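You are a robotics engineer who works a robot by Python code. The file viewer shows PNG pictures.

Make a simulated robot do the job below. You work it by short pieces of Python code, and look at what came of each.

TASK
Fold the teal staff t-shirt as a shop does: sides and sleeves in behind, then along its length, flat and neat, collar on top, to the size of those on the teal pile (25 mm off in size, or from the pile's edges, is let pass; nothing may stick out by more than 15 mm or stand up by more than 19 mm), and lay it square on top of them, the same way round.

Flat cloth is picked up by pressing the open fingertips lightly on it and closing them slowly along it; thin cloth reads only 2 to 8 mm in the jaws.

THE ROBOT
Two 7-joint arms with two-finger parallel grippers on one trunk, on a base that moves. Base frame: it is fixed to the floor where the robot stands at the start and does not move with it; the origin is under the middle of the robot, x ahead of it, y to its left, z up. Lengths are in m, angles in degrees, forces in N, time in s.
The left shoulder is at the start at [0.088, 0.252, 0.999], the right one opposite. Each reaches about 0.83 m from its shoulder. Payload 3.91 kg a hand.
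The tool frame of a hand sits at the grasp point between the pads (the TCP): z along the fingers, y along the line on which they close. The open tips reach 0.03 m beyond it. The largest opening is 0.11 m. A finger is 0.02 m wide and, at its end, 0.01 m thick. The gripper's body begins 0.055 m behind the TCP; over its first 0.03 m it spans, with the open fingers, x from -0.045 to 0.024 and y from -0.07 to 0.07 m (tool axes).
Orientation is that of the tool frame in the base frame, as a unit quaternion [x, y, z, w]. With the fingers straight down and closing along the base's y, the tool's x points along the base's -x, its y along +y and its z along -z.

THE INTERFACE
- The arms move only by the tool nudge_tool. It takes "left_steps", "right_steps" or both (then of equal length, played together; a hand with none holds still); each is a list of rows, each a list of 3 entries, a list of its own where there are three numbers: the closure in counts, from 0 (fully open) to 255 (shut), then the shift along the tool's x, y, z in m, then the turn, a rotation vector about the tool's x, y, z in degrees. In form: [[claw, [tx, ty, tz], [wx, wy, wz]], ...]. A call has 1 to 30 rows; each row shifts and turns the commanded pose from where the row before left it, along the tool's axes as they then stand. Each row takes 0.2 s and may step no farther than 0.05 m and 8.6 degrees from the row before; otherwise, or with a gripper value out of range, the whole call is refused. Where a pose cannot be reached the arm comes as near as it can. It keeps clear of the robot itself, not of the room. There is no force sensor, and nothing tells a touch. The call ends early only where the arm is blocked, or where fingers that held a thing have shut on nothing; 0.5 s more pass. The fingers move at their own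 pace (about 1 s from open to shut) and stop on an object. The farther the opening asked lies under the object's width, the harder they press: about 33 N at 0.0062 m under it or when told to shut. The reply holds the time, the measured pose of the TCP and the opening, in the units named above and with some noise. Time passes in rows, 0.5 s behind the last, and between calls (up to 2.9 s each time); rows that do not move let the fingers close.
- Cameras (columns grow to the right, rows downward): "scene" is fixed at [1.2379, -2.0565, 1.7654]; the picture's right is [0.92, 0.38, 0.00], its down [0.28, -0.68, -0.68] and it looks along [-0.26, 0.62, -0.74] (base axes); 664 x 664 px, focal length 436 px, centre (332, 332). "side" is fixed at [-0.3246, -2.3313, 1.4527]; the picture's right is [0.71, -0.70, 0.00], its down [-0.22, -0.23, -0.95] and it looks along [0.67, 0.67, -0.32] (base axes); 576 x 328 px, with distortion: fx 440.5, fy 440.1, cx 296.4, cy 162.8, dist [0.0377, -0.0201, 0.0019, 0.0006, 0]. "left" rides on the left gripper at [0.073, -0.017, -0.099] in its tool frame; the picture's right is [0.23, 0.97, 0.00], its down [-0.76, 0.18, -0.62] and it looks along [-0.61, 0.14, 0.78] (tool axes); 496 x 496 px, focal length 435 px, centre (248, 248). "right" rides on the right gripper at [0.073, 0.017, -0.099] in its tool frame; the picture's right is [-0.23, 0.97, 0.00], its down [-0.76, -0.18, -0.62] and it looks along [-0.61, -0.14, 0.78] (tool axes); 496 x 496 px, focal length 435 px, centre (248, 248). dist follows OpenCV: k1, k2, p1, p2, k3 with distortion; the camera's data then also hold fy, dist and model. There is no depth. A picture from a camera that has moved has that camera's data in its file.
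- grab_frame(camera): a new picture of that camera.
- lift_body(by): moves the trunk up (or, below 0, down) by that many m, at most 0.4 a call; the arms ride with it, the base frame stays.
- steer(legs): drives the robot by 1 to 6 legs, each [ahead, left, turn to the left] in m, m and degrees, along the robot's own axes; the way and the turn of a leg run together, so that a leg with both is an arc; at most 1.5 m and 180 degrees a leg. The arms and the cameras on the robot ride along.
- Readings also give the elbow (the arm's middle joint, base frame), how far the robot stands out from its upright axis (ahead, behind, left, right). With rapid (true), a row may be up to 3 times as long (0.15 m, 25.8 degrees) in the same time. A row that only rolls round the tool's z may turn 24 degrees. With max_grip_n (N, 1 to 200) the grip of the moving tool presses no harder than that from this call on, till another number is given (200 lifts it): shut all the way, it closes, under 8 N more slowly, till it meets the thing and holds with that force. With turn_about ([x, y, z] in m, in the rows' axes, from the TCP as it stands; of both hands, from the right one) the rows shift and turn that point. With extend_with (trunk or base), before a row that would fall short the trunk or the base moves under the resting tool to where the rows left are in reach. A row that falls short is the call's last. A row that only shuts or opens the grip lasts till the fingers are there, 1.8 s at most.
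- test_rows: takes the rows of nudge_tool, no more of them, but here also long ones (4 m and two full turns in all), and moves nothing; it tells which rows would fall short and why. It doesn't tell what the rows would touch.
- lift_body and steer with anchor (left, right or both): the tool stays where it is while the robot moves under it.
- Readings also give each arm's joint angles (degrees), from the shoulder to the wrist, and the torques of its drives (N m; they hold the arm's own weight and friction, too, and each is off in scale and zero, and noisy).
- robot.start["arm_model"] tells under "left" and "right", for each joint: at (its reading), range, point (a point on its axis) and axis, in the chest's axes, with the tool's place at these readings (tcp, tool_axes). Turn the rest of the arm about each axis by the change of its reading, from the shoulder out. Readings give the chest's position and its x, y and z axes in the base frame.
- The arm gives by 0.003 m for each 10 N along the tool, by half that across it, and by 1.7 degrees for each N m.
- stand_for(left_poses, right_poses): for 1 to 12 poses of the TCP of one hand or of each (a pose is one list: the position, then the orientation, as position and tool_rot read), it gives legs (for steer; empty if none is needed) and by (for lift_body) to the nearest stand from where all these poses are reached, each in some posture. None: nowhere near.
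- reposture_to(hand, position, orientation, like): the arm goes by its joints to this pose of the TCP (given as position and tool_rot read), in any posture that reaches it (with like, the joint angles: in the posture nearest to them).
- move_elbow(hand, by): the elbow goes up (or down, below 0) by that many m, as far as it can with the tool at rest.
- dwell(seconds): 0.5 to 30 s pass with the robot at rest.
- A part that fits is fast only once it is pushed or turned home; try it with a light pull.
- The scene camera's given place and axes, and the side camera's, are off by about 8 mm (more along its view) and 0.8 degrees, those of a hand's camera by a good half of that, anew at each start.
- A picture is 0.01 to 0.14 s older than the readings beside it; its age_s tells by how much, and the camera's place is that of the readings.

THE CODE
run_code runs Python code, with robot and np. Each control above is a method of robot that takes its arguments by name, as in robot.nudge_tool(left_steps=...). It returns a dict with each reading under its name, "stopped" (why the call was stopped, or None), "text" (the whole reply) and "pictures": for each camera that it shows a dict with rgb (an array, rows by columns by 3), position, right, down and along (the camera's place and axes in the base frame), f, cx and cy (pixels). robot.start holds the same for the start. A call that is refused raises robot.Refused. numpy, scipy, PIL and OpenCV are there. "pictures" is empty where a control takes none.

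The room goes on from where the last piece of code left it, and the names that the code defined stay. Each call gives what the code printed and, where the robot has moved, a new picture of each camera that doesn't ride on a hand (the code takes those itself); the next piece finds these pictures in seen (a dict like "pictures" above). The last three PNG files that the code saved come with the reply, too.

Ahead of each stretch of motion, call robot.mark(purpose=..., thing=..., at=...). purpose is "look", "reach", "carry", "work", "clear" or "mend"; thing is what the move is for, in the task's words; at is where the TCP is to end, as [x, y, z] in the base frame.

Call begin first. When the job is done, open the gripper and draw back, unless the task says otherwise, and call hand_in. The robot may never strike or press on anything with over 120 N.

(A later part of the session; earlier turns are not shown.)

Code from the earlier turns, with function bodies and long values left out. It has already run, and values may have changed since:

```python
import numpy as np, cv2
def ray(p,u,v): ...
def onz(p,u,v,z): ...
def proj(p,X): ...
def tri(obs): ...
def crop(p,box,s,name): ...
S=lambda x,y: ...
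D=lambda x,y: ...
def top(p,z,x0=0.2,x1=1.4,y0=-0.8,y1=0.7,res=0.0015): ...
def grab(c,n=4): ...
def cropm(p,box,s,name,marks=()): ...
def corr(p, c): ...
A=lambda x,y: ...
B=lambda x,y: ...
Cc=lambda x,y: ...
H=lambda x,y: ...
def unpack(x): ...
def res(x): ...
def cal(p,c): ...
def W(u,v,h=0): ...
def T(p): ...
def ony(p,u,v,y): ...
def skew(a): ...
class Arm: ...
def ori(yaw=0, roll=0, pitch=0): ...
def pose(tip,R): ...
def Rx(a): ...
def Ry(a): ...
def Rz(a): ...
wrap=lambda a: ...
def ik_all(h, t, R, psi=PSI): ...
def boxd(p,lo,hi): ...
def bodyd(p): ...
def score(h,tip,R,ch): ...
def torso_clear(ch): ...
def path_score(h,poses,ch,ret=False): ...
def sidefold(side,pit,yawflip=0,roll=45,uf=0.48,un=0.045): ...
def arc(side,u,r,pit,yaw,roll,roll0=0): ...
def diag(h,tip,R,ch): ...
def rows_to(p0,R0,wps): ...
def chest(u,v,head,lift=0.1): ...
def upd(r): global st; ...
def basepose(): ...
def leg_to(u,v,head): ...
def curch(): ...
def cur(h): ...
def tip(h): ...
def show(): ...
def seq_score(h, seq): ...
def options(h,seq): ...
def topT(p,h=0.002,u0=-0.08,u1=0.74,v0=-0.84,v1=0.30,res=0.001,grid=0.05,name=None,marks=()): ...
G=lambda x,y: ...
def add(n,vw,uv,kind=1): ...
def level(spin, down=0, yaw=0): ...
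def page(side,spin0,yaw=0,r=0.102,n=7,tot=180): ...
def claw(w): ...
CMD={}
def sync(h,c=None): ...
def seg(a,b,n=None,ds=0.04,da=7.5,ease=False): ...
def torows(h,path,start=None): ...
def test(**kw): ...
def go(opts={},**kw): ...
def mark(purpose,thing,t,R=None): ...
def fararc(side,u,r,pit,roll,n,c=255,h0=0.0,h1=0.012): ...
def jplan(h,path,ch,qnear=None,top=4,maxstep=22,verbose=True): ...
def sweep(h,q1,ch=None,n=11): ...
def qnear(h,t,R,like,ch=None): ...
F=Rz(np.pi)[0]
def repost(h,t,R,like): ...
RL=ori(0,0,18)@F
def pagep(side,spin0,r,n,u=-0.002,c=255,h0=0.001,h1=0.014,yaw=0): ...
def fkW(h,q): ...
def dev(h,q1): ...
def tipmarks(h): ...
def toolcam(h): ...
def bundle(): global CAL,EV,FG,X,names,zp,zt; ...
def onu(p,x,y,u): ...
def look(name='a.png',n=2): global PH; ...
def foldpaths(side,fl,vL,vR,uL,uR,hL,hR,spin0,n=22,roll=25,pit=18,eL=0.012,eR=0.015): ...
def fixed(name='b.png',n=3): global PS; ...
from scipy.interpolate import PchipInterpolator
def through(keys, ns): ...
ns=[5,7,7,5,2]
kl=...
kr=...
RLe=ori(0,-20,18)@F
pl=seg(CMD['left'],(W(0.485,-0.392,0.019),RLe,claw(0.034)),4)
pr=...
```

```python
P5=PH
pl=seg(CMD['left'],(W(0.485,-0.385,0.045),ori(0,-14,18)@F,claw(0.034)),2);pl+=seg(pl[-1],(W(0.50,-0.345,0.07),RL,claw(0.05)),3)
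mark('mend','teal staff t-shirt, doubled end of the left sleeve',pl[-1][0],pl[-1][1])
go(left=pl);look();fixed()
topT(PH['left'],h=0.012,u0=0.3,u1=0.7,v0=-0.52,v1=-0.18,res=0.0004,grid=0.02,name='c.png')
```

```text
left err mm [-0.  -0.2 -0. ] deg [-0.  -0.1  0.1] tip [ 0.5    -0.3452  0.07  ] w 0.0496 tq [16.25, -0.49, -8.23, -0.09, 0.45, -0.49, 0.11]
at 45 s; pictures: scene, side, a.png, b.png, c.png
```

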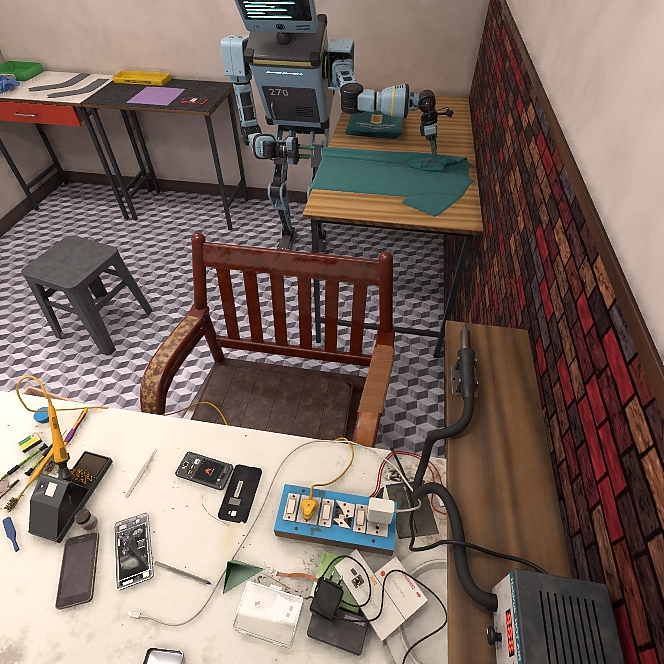

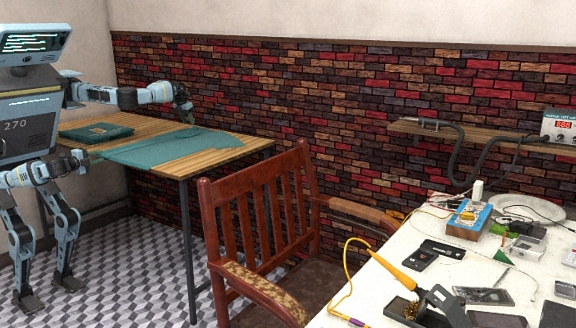

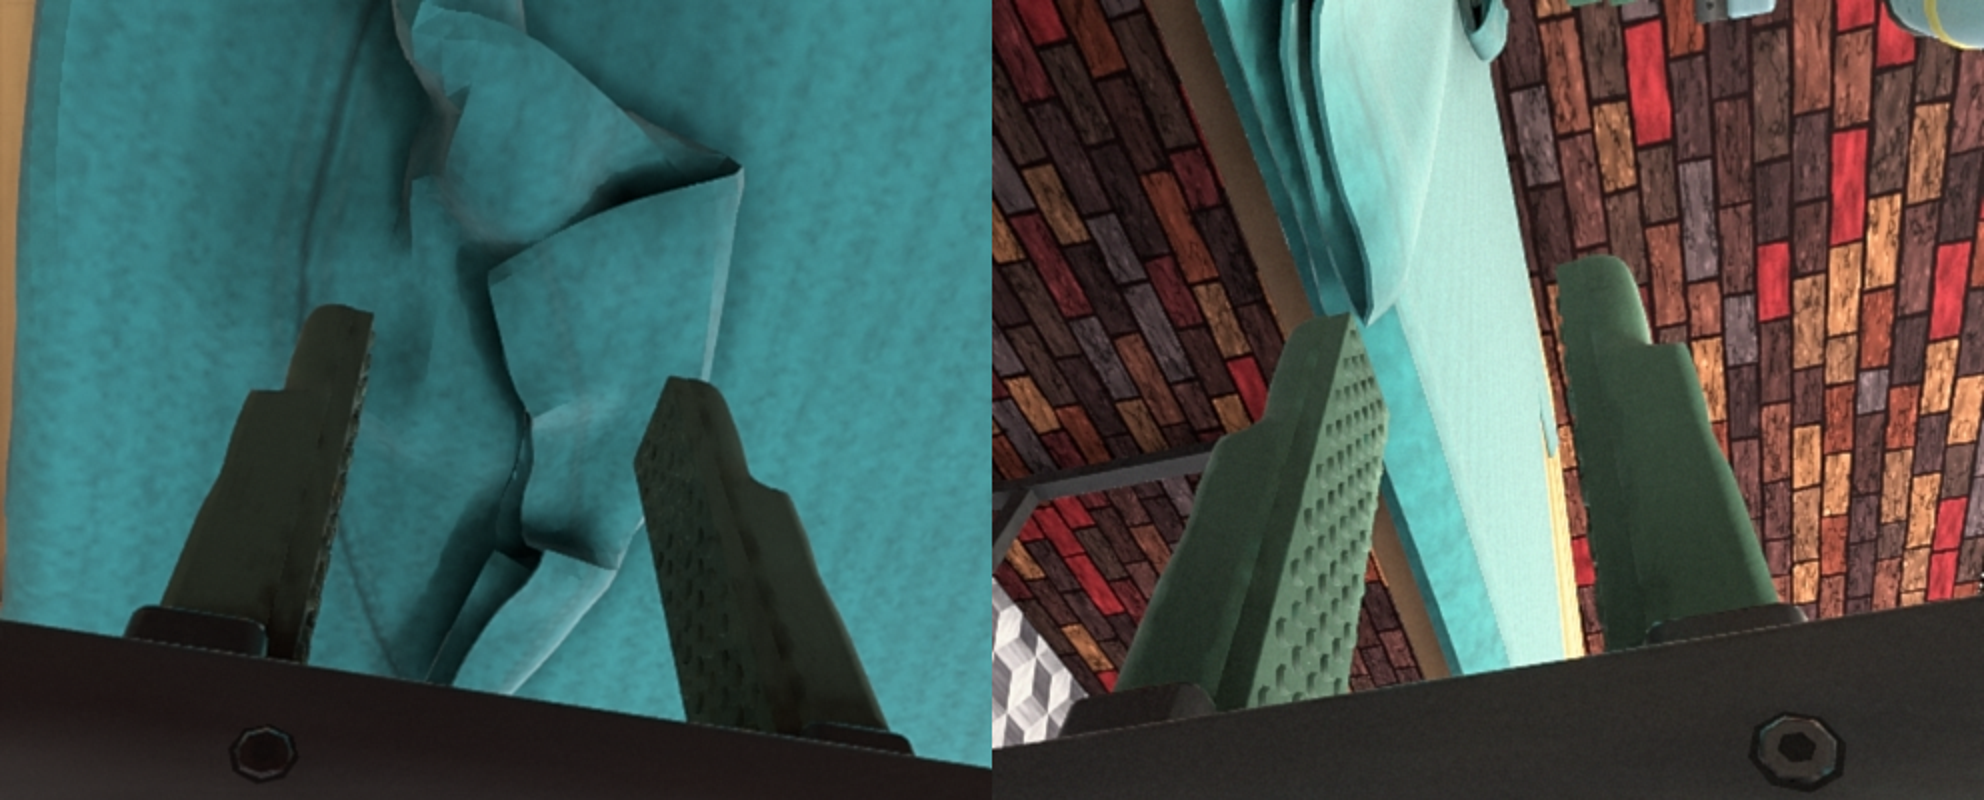

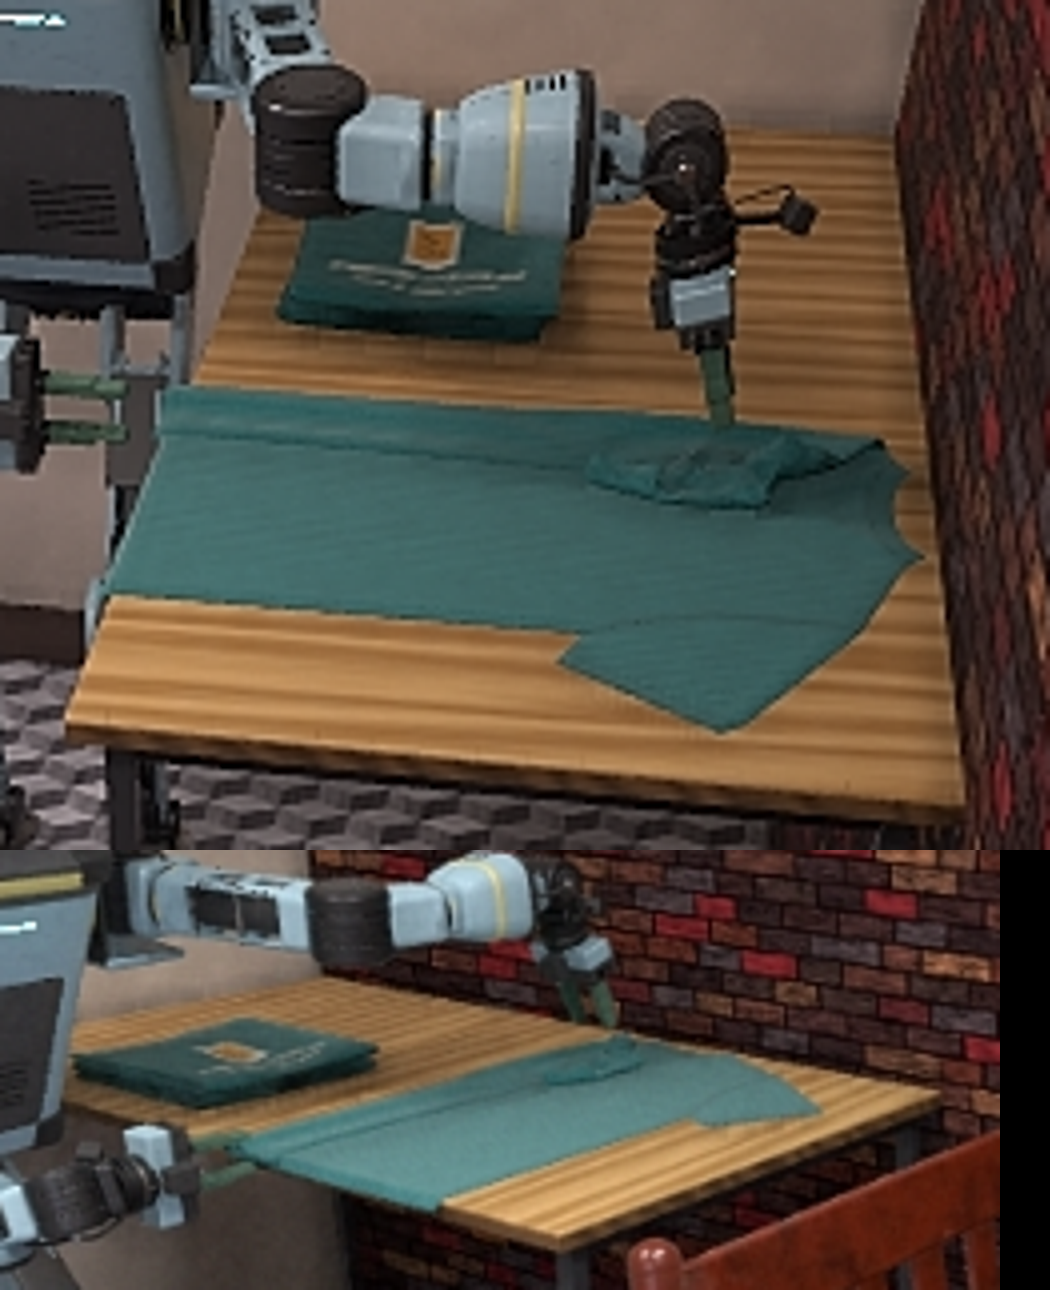

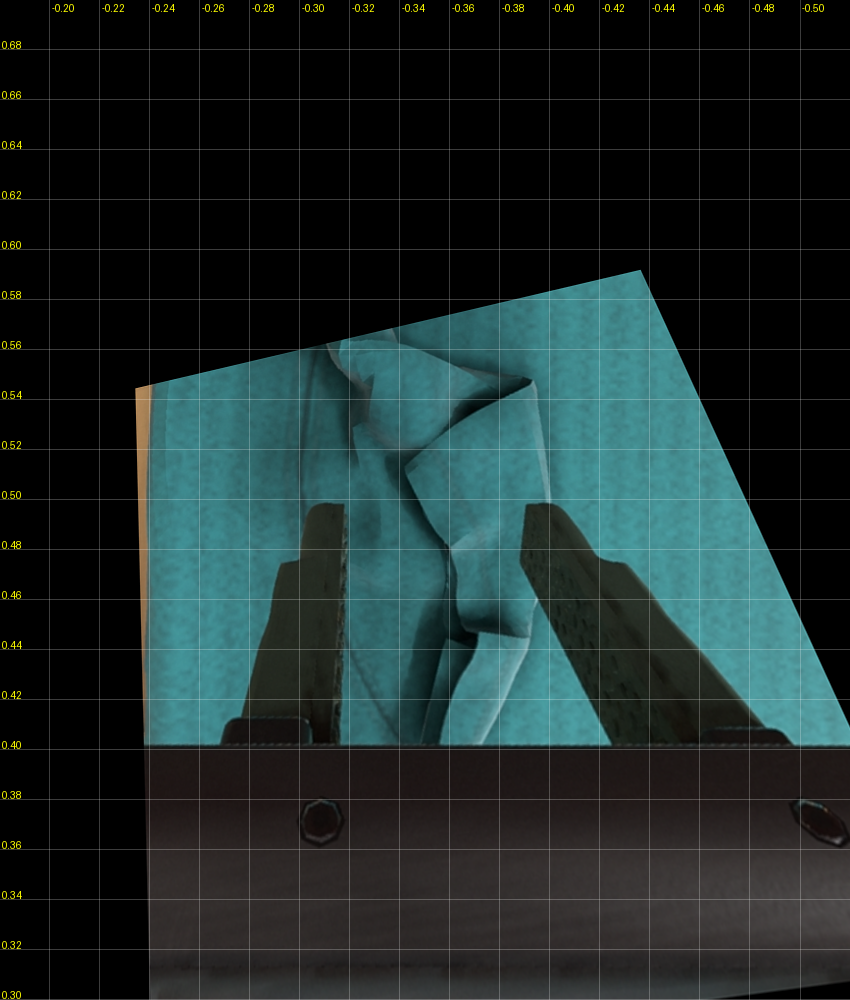

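```python
for nm,a,b in [('tip',(278,175),(490,270)),('foldfar',(610,5),(741,172)),('foldnear',(470,572),(617,570)),('pt',(399,553),(543,550)),('wr',(203,42),(413,180)),('kink',(338,360),(527,412))]:
    Xx,e=tri([(P5['left'],*H(*a)),(PH['left'],*H(*b))]);print(nm,T(Xx).round(4),np.round(e,4))
# dense heights by plane sweep between the two hand pictures
def sweepH(pa,pb,u0,u1,v0,v1,res=0.0005,hs=np.arange(-0.006,0.045,0.001),win=13):
    from scipy.ndimage import uniform_filter,gaussian_filter
    sc=[]
    for h in hs:
        ims=[np.asarray(topT(p,h=h,u0=u0,u1=u1,v0=v0,v1=v1,res=res,grid=0)).astype(float).mean(2) for p in (pa,pb)]
        ims=[gaussian_filter(i,0.8)-gaussian_filter(i,4) for i in ims]
        a,b=ims;sc.append(uniform_filter(a*b,win)/np.sqrt(uniform_filter(a*a,win)*uniform_filter(b*b,win)+1e-3))
    sc=np.array(sc);return hs[sc.argmax(0)],sc.max(0)
Hh,cf=sweepH(P5['left'],PH['left'],0.42,0.56,-0.46,-0.26,win=21)
print('     ',' '.join('%4d'%round(-1000*(-0.26-j*0.0005)) for j in range(10,400,20)))
for i in range(10,280,20): print('%.3f'%(0.56-i*0.0005),' '.join('%4d'%round(Hh[i,j]*1000) if cf[i,j]>0.6 else '   .' for j in range(10,400,20)))
```

```text
tip [ 0.5125 -0.3416  0.0171] [0.0018 0.0018]
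foldfar [ 0.547  -0.3924  0.0149] [0.0004 0.0004]
foldnear [ 0.4463 -0.3913  0.0135] [0.0006 0.0006]
pt [ 0.4422 -0.3733  0.0033] [0.001 0.001]
wr [ 0.5294 -0.3213  0.0133] [0.0002 0.0002]
kink [ 0.4821 -0.3578  0.0155] [0.0012 0.0012]
       265  275  285  295  305  315  325  335  345  355  365  375  385  395  405  415  425  435  445  455
0.555    .    .    .    .    .    .    .    .    .    .    .    .    .    .    .    .    .    .   43   24
0.545    .    .    .    .    .    .    .    .    .    .    .   36   22    .    .    2    2    2   28   28
0.535    .    .    .    .    .    .    .    .    .    .   23   23    .   13    .    2    2    2   29   29
0.525    .    .    .    6    6   11    .   16    .   26   26   24   23   13    .    2    2    2    2   31
0.515    .    .    6    8    9   10   13    .    .   24   23   21   20   12   13    2    2    2    2   32
0.505    .    .    6    8    8    8    9    .   20   23   22   19   18   13   14    2    2    2    2    3
0.495    .    .    7    8    .    .    .    .   20   20   21    .    .    .    .    .    2    2    2    3
0.485    .    .    7    9    .    .    .   13    .   21    .    .    .    .    .    .    .    2    2    3
0.475    .    .    5    .    .    .   12   13   12    .    .    .    .    .    .    .    .    .    1    3
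0.465    .    .    .    .    .    .    7   10   12    .    .    .    .    .    .    .    .   -4   -1    3
0.455    .    .    .    .    .    .    6    7    .    .    .    .   22    .    .    .    .    .    0   -1
0.445    .    .    .    .    .    .    5    7    9    .    .    .   15   14    .    .    .    .    .    0
0.435    .    .    .    .    .    .    5    6    9    .    2    .   15    .    .    .    .    .    .    .
0.425    .    .    .    .    .    .    6    6    .    .    .    .   14    .    2    .    .    .    .    .
at 45 s; pictures: none, as the robot has not moved
```

```python
c2=chest(-0.225,-0.205,-90)
def Lp(u,v,h,roll,pit=18,w=0,yaw=0): return (W(u,v,h),ori(yaw,roll,pit)@F,claw(w))
k=through([[0.505,-0.32,0.03,45],[0.507,-0.35,0.02,45],[0.51,-0.41,0.05,5],[0.515,-0.455,0.015,-35]],[3,5,5])
jplan('left',[Lp(*x,pit=10) for x in k],c2,top=2)
k=through([[0.51,-0.725,0.03,0],[0.51,-0.705,0.0,0],[0.51,-0.53,0.155,20],[0.51,-0.325,0.015,50]],[2,8,8])
jplan('left',[Lp(*x) for x in k],c2,top=2)
k=through([[-0.608,-0.007,270],[-0.52,0.07,180],[-0.422,0.008,90]],[11,11])
jplan('right',[(W(-0.004,v,h),level(s)) for v,h,s in k],c2,top=2)
mark('reach','teal staff t-shirt, right hem corner',W(-0.045,-0.59,0.013),level(270))
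upd(robot.steer(legs=[leg_to(-0.225,-0.205,-90)],anchor='left'));show()
```

```text
left cost 15 margin 20.2 [145.  62. 100.  98. 108.  95. -69.] [126.  34.  97. 102. 104.  82. -47.] [102.  20.  90.  73.  74.  79.  -3.] dq 64.0
left cost 62 margin 13.8 [  75.  132. -117.   98.   42.   35.  -51.] [ 41. 132. -80. 102. -15.  21.  20.] [-14. 123. -25.  73. -55.  68.  64.] dq 205.0
left cost 17 margin 19.2 [108.  20.  84.  48.  98.  73.  23.] [133.  18.  87. 100. 104.  81. -28.] [146.  64. 104. 101. 116.  96. -73.] dq 35.0
left cost 23 margin 19.2 [129.  25. 125.  48.  47.  52.  31.] [139.  18.  90. 100. 100.  75. -29.] [146.  64. 104. 101. 116.  96. -73.] dq 48.0
right cost 15 margin 29.4 [ 64.   9. -70.  89. 119. -22.  -2.] [ 59.  12. -72. 112.  63. -20. -38.] [  45.   13.  -78.  112.   54.  -15. -126.] dq 38.0
right cost 17 margin 29.4 [ 79.  12. -90.  89.   0.  13. 130.] [ 77.  15. -90. 112.   0.  -7.  38.] [ 57.  15. -90. 112.   0.  -8. -63.] dq 113.0
t 50.3 base [ -0.219  -0.196 -89.752] chest z 1.1037
left tip [ 0.4994 -0.338   0.0699] w 0.0496 q [117.6, 27.2, 91.7, 112.3, 106.3, 78.7, -50.8] tq [9.16, -0.4, -8.05, -0.8, 0.57, -0.26, 0.18]
right tip [-0.0466 -0.5801  0.0138] w 0.0298 q [36.0, -3.7, -33.8, 97.8, 80.5, -57.1, 17.4] tq [8.65, -7.17, 1.31, 8.3, 0.71, 0.35, 0.02]
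at 50 s; pictures: scene, side
```

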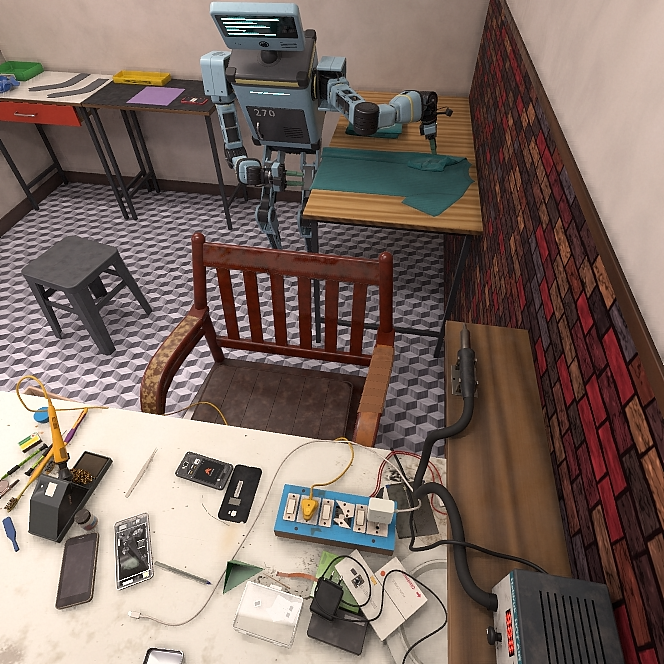

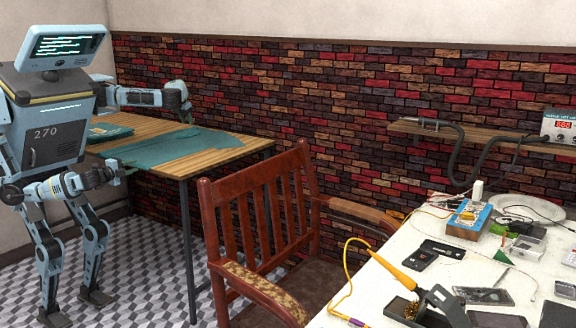

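```python
sync('left');sync('right')
k=through([[0.4994,-0.338,0.07,0,18,0.05],[0.504,-0.330,0.04,36,8,0.032],[0.505,-0.338,0.022,45,5,0.028],[0.505,-0.378,0.022,45,5,0.028]],[6,3,4])
pl=[Lp(*x) for x in k]
k2=through([[0.505,-0.378,0.022,45],[0.506,-0.405,0.045,5],[0.508,-0.452,0.014,-42]],[7,8])
test(left=pl+[Lp(*x,pit=5) for x in k2])
mark('mend','teal staff t-shirt, doubled end of the left sleeve',pl[-1][0],pl[-1][1])
go(left=pl);look();fixed()
```

```text
every row is in reach
left err mm [-0.3 -0.1  0.1] deg [0.2 0.1 0.2] tip [ 0.5047 -0.3781  0.0221] w 0.0288 tq [4.53, -5.12, -6.22, -1.8, 0.8, 0.5, 0.13]
at 54 s; pictures: scene, side, a.png, b.png
```

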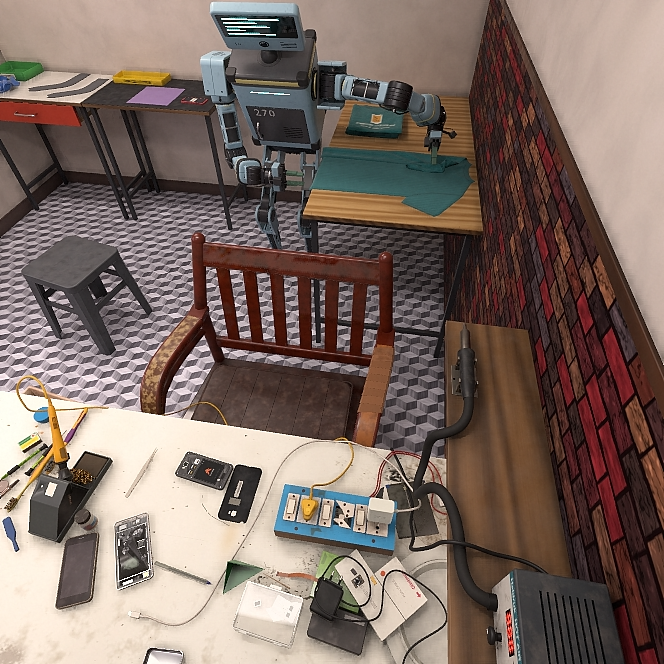

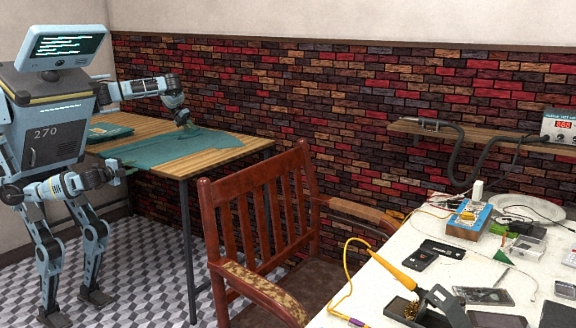

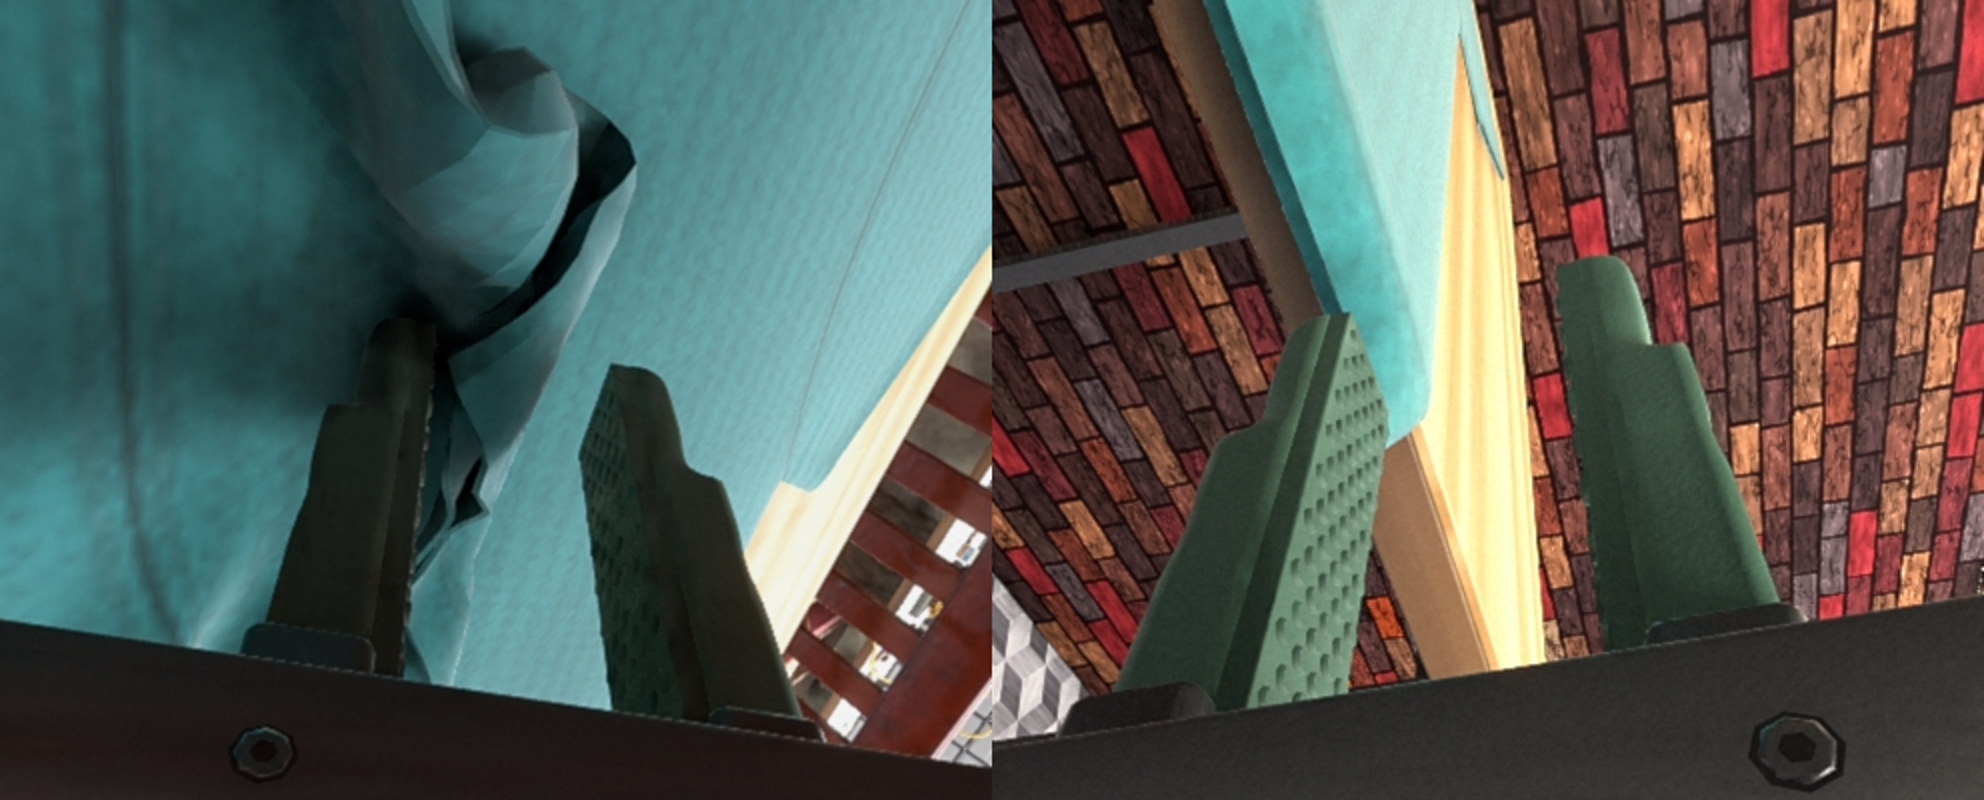

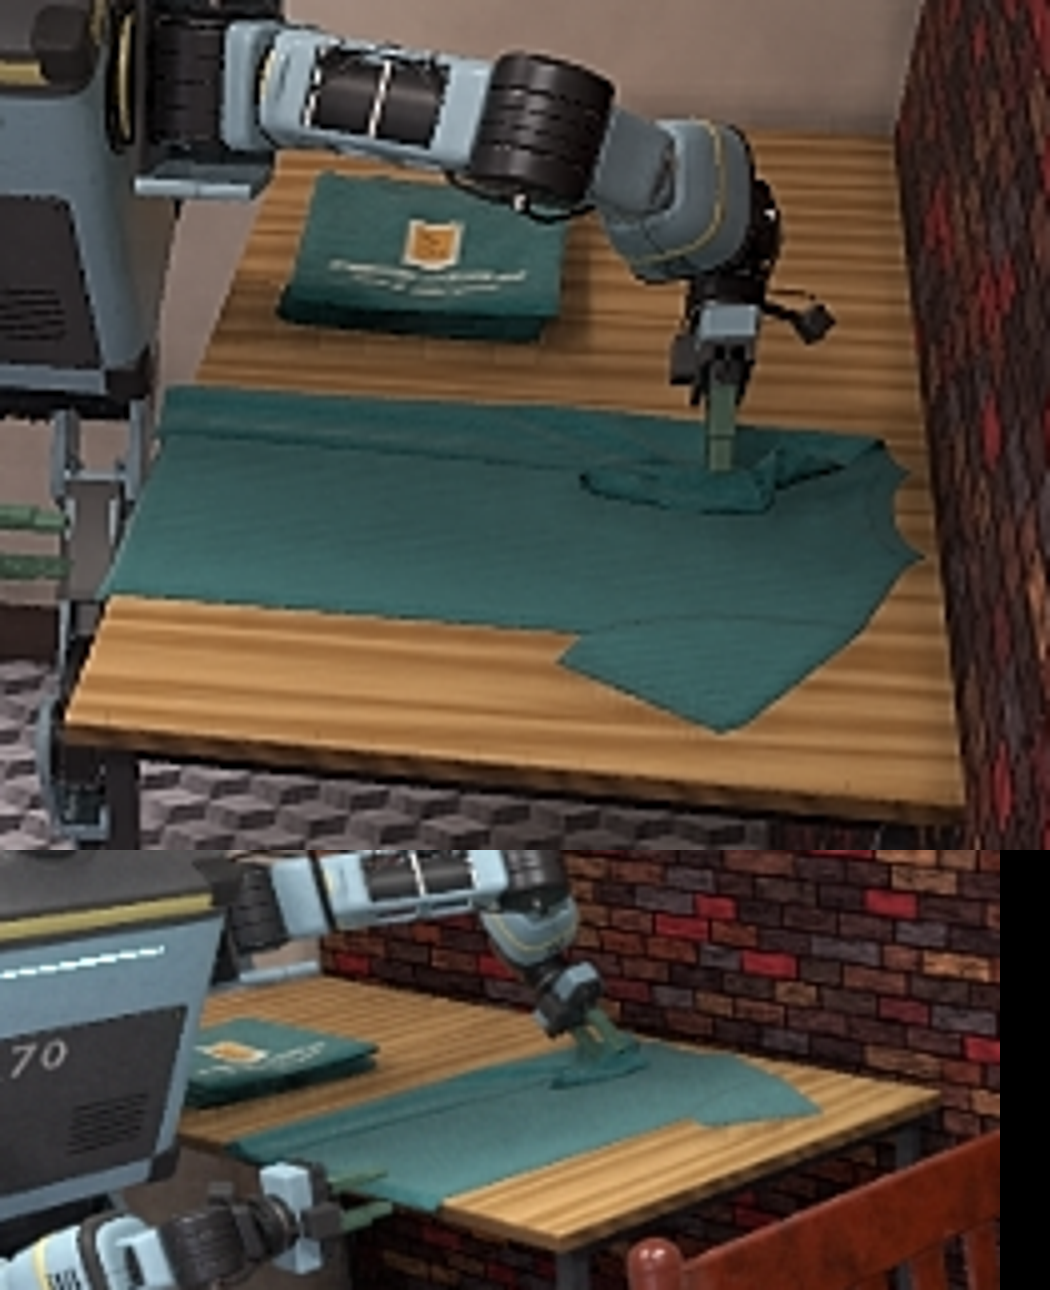

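```python
k=through([[0.505,-0.378,0.022,45,5,0.028],[0.505,-0.395,0.029,43,5,0.036],[0.504,-0.43,0.029,40,5,0.04]],[2,4])
go(left=[Lp(*x) for x in k]);look();fixed()
```

```text
left err mm [-0.4 -0.6 -0. ] deg [ 0.1 -0.2 -0.1] tip [ 0.5036 -0.4306  0.029 ] w 0.0387 tq [7.43, -4.95, -6.56, -2.0, 0.87, 0.41, 0.2]
at 56 s; pictures: scene, side, a.png, b.png
```

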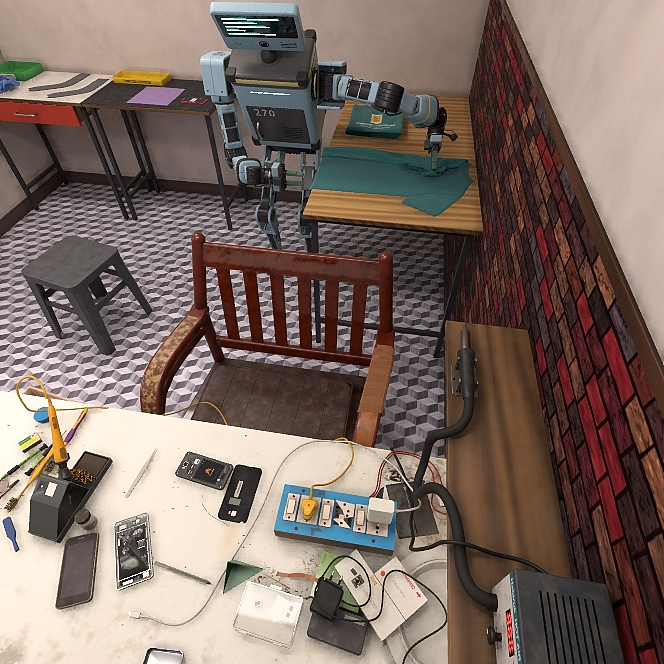

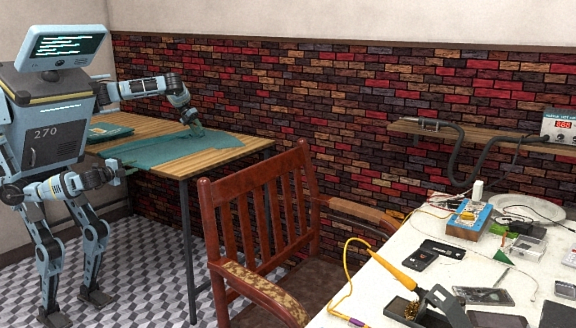

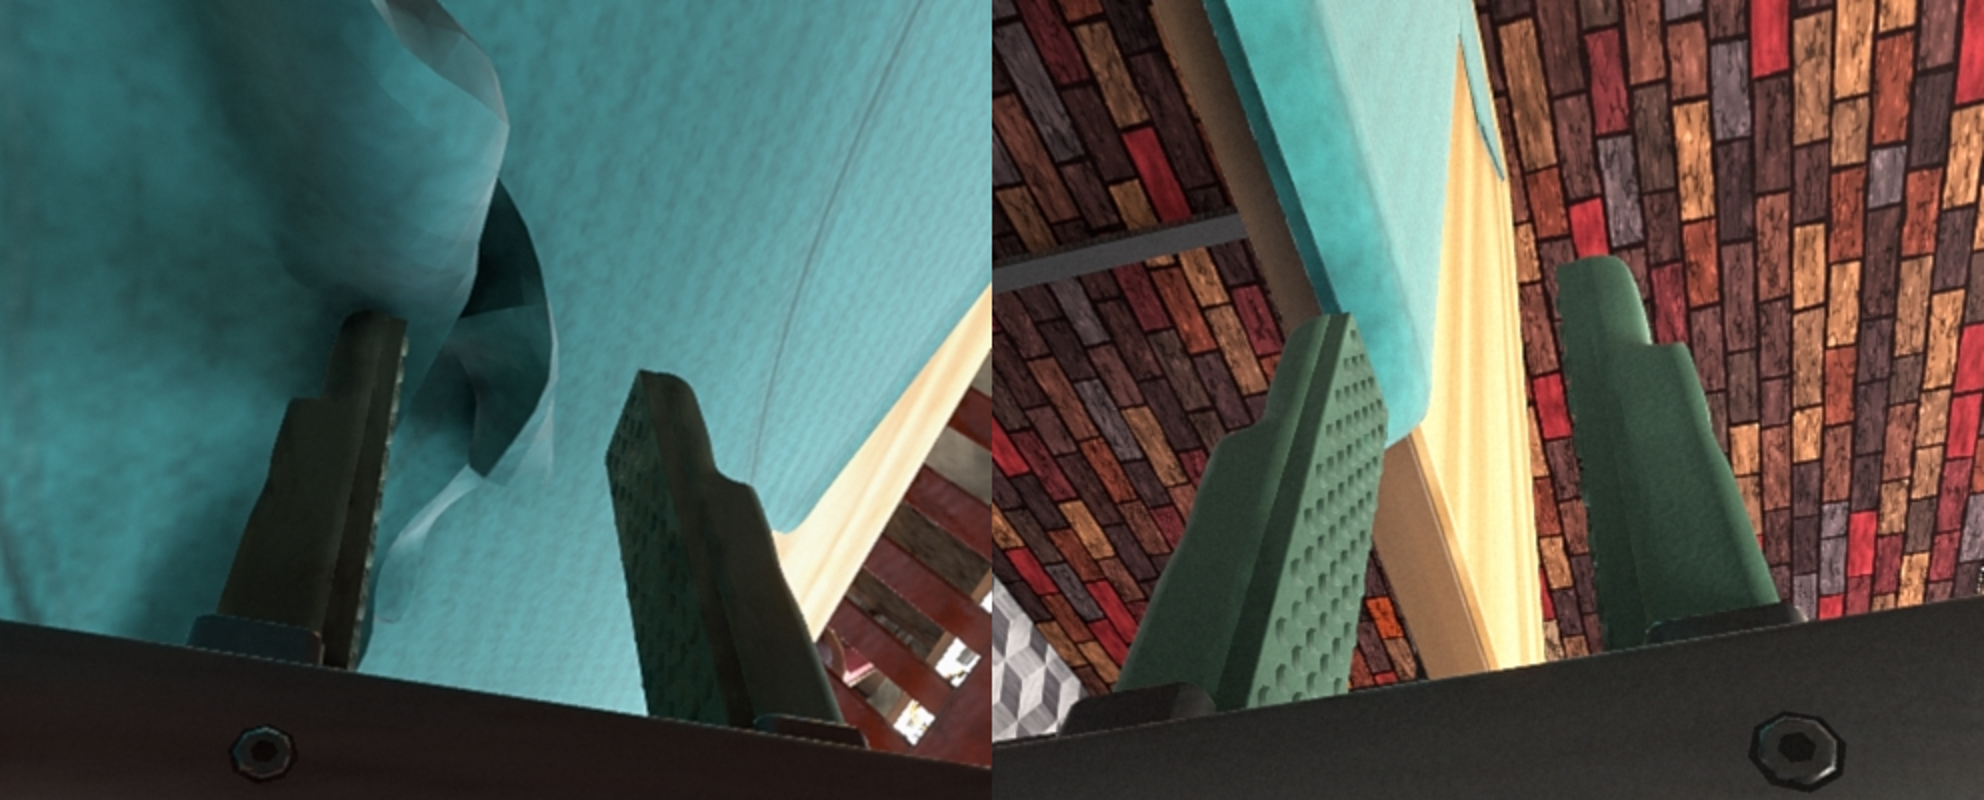

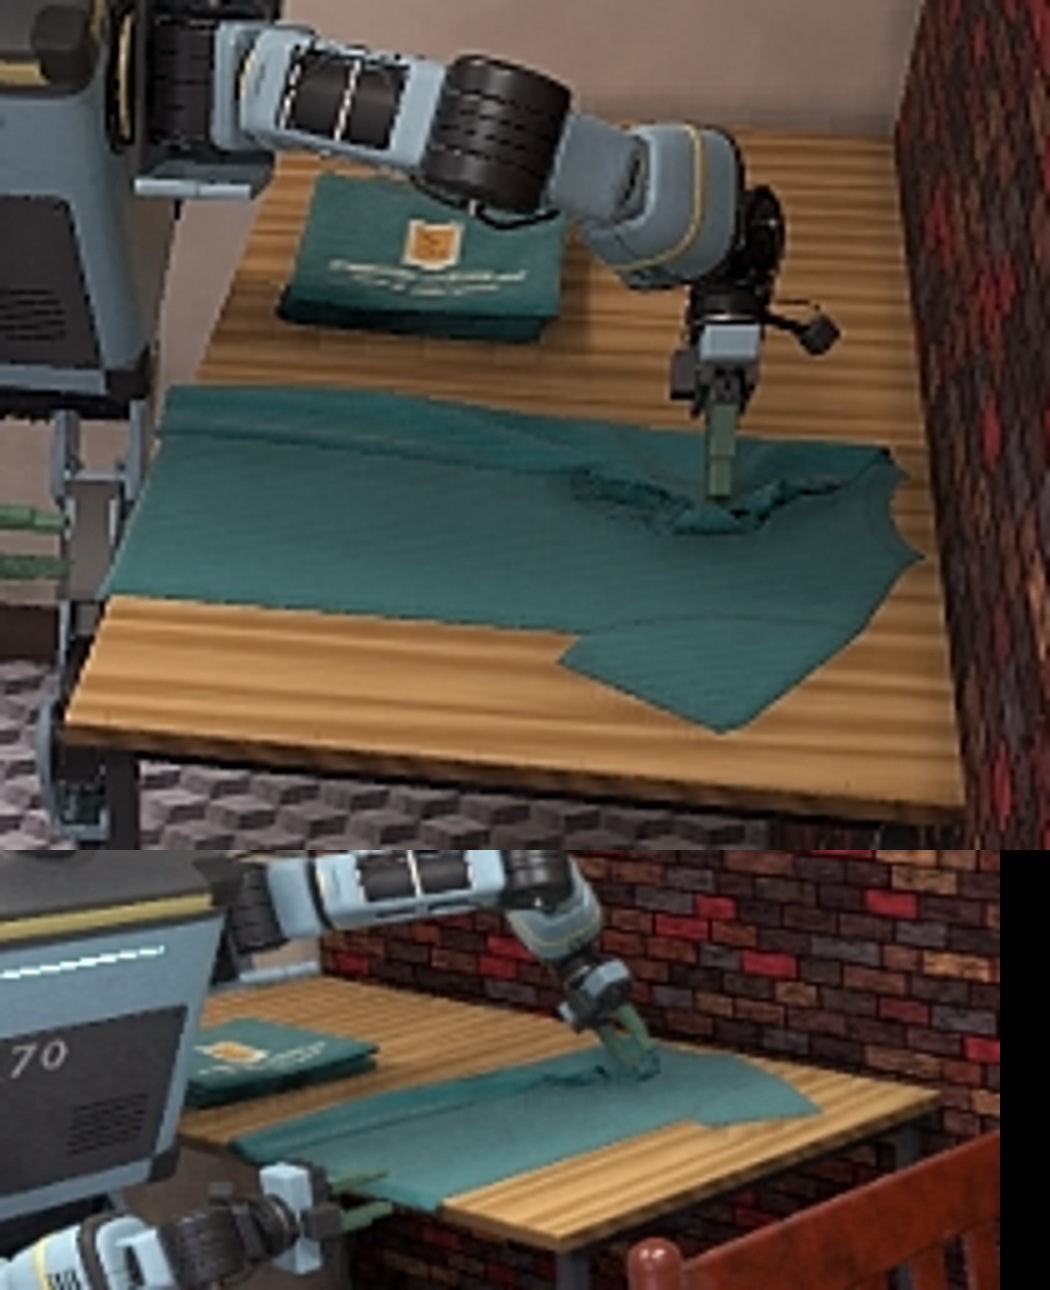

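```python
k=through([[0.504,-0.43,0.029,40,5,0.04],[0.504,-0.425,0.06,32,8,0.06],[0.52,-0.39,0.15,0,15,0.11]],[2,6])
mark('look','teal staff t-shirt, left sleeve',*Lp(*k[-1])[:2])
go(left=[Lp(*x) for x in k]);look();fixed()
topT(PH['left'],h=0.012,u0=0.3,u1=0.7,v0=-0.56,v1=-0.18,res=0.0004,grid=0.02,name='c.png')
```

```text
left err mm [ 0.1 -0.8  0. ] deg [ 0.  -0.1 -0.2] tip [ 0.5201 -0.3908  0.15  ] w 0.11 tq [11.6, -2.19, -8.64, -1.38, 0.41, -0.2, 0.11]
at 58 s; pictures: scene, side, a.png, b.png, c.png
```

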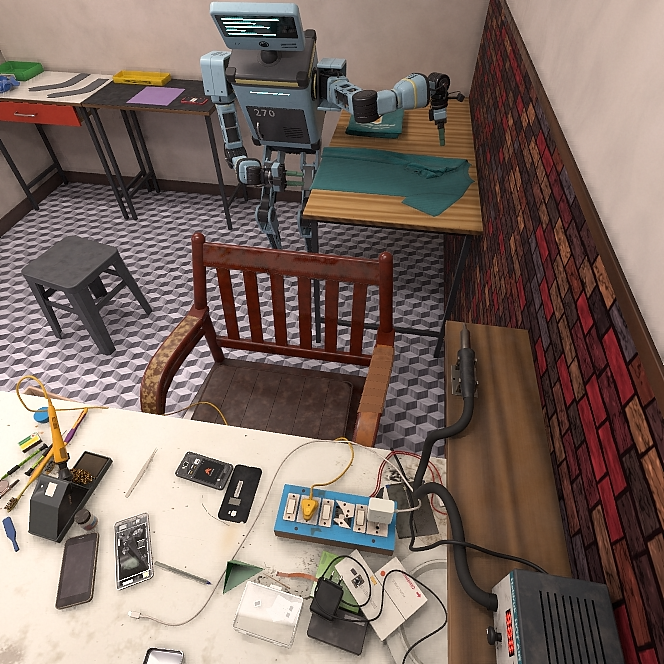

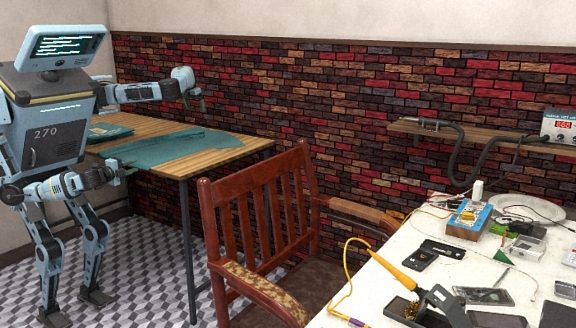

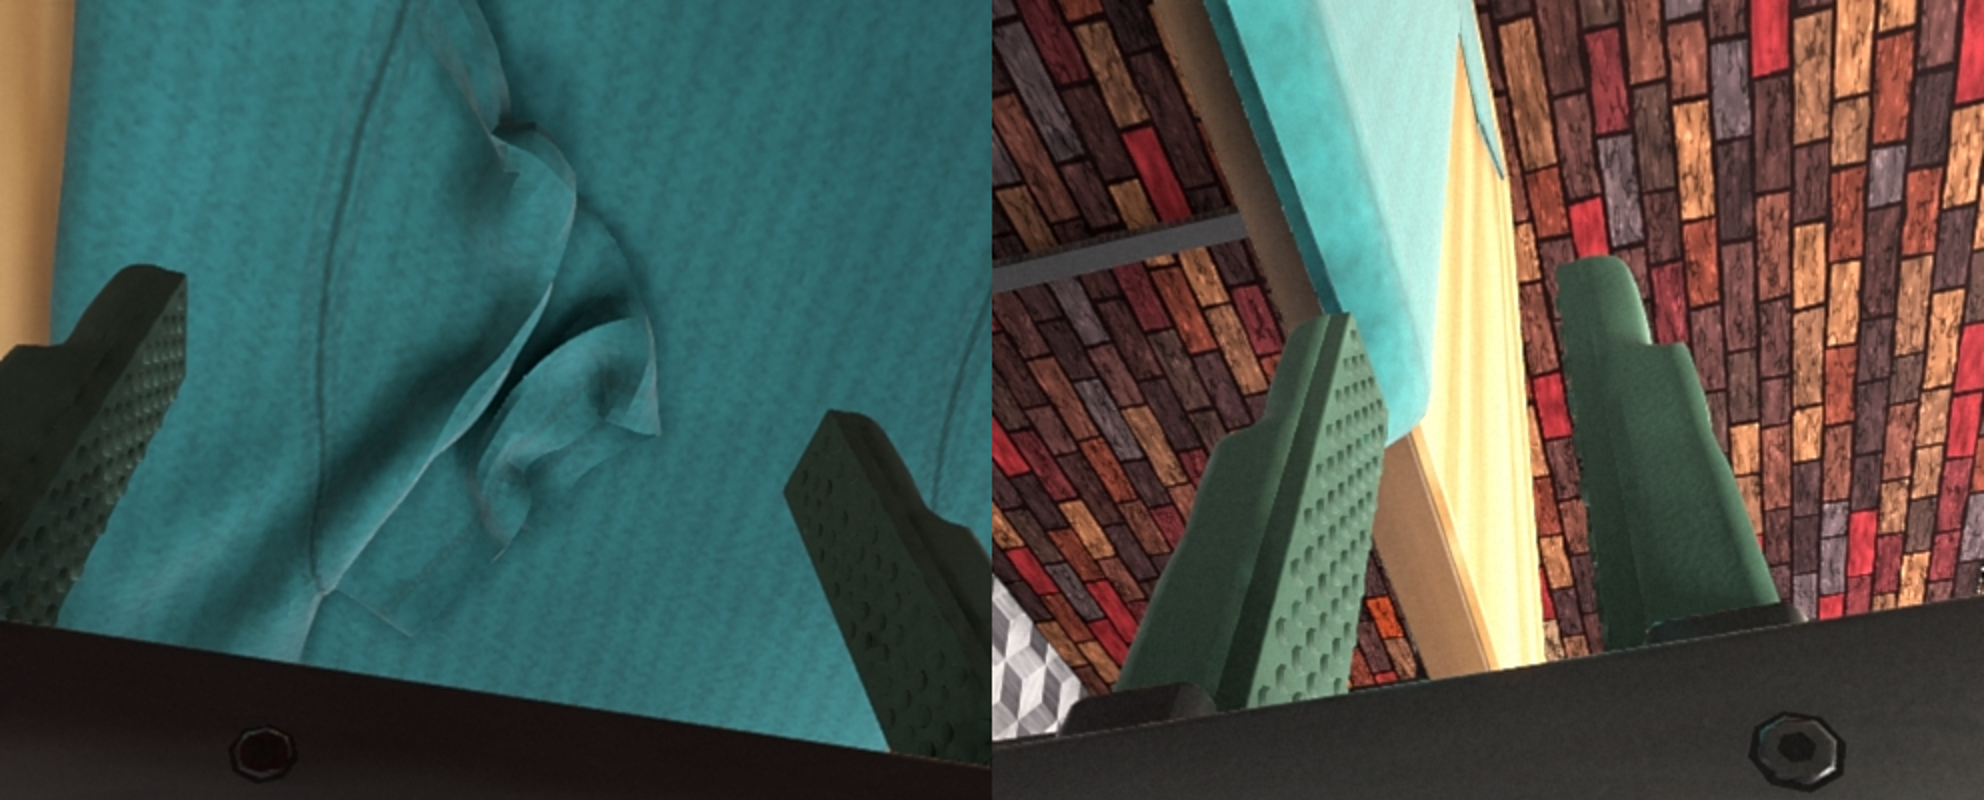

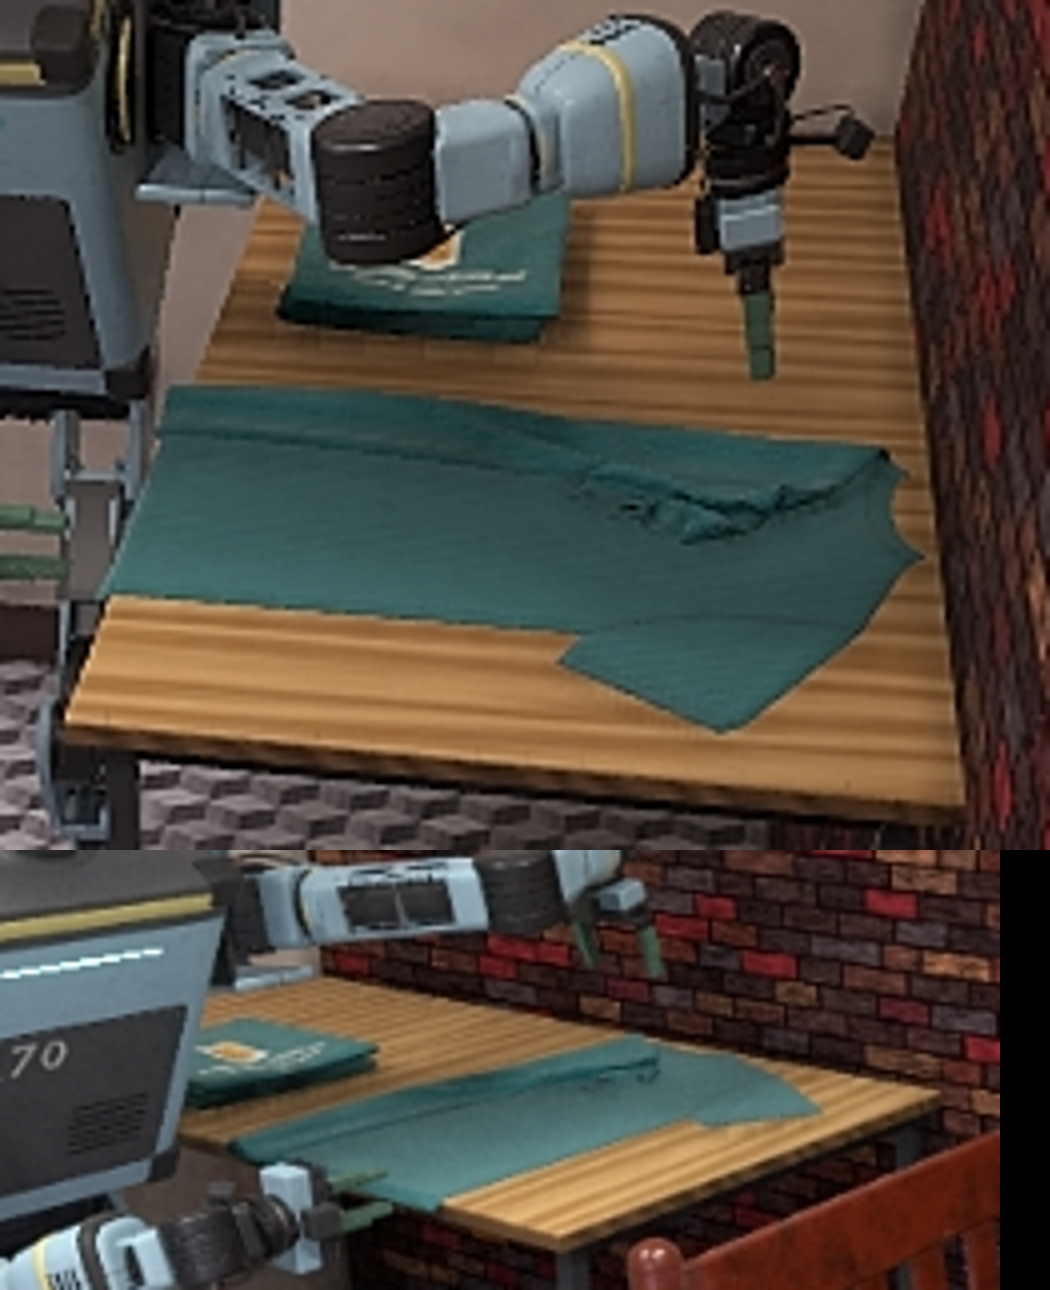

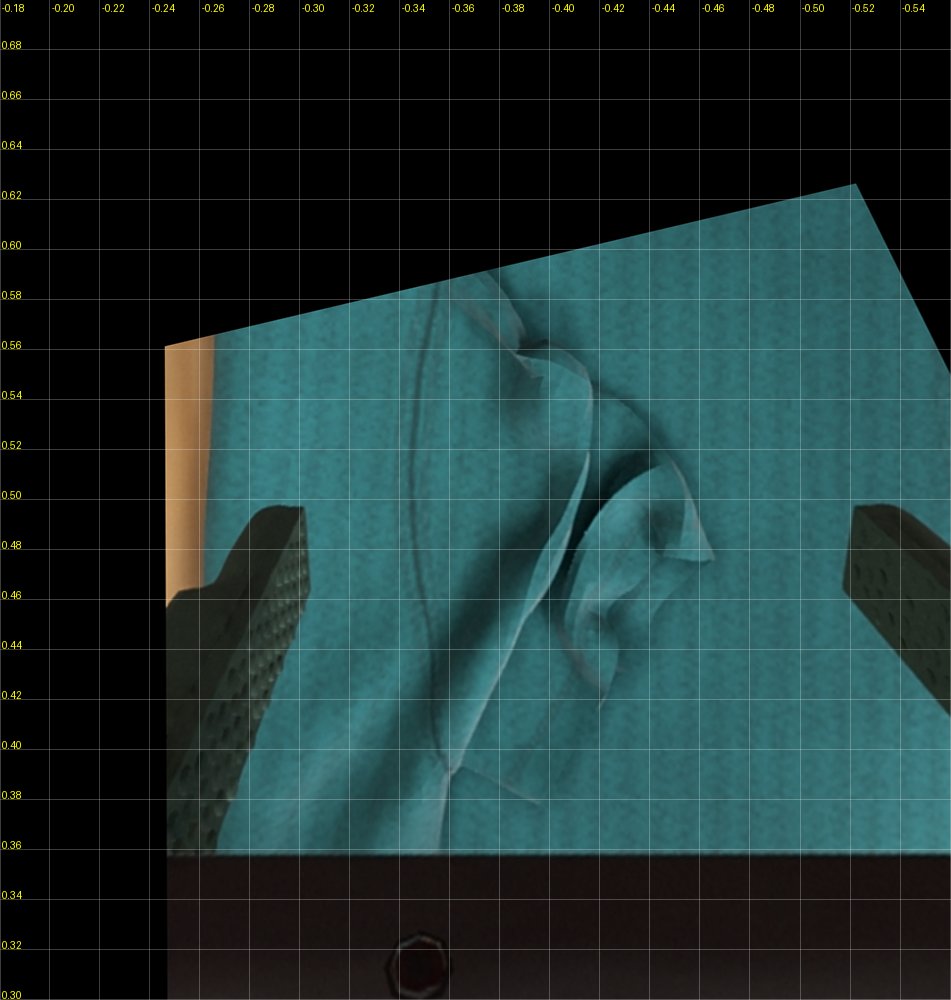

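```python
P6=PH
k=through([[0.52,-0.39,0.15,0,15,0.11],[0.485,-0.448,0.055,0,5,0.07]],[4])
mark('mend','teal staff t-shirt, tip of the left sleeve',W(0.485,-0.448,0.005),Lp(*k[-1])[1])
go(left=[Lp(*x) for x in k]);look()
def hmap(pa,pb,u0,u1,v0,v1,step=0.01,win=21,thr=0.55,hs=np.arange(-0.006,0.045,0.001),res=0.0005):
    Hh,cf=sweepH(pa,pb,u0,u1,v0,v1,res=res,hs=hs,win=win);s=int(round(step/res))
    print('     ',' '.join('%4d'%round(1000*(v1-j*res)) for j in range(s//2,Hh.shape[1],s)))
    for i in range(s//2,Hh.shape[0],s): print('%.3f'%(u1-i*res),' '.join('%4d'%round(Hh[i,j]*1000) if cf[i,j]>thr else '   .' for j in range(s//2,Hh.shape[1],s)))
hmap(P6['left'],PH['left'],0.41,0.56,-0.50,-0.35)
topT(PH['left'],h=0.01,u0=0.38,u1=0.58,v0=-0.56,v1=-0.32,res=0.00025,grid=0.02,name='c.png')
```

```text
left err mm [-0.4 -0.4 -0.2] deg [ 0.4  0.1 -0.1] tip [ 0.4846 -0.4484  0.0548] w 0.0698 tq [13.1, 0.33, -8.57, -0.44, 0.42, -0.11, 0.12]
      -355 -365 -375 -385 -395 -405 -415 -425 -435 -445 -455 -465 -475 -485 -495
0.555    .    .    .    .    .    .    .    .    .    .    .    .    .    .    .
0.545    .    .    .    .    .    .    .    .    .    .    .    .    .    .    .
0.535    .    .    .    .    .    .    .    .    .    .   -3   -5   -5   -6   -6
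0.525    .    .    .    .    .   20   19    5    3    8   -4   -4   -5   -4   -6
0.515    .    3    5    5    8   18   19    3    3    9    .   -3   -2   -3   -5
0.505    2    2    3    5    9   18   16    6    4   -4    .    .   -4   -2   -4
0.495    2    2    3    5   10   14   11    7   -4   19   14    8   -5   -6    3
0.485    2    2    2    6   18   14    8    0    4    9   15    8    4    2    0
0.475    2    3    2    8   39    .   10    9    8    9   19    .    2    1    3
0.465    2    2   21   23   34    .   12    6    .    4    .    .   -1    0    1
0.455    3    5   19   44    .    .   11   -2    7    .   -1   -1   -3    4    3
0.445    4    8   43   43    .    .   15   13    1    2   -1   -1    0    3    3
0.435    5    .   42   35    .    .    .   12    5    0    2    1    1    2    1
0.425    7   41   41    .    .    .    8   10    .    0    1    1    2    2    4
0.415   17   40   33    .    .    .    .    .    0    0    1    0    0    3    4
at 59 s; pictures: scene, side, a.png, c.png
```

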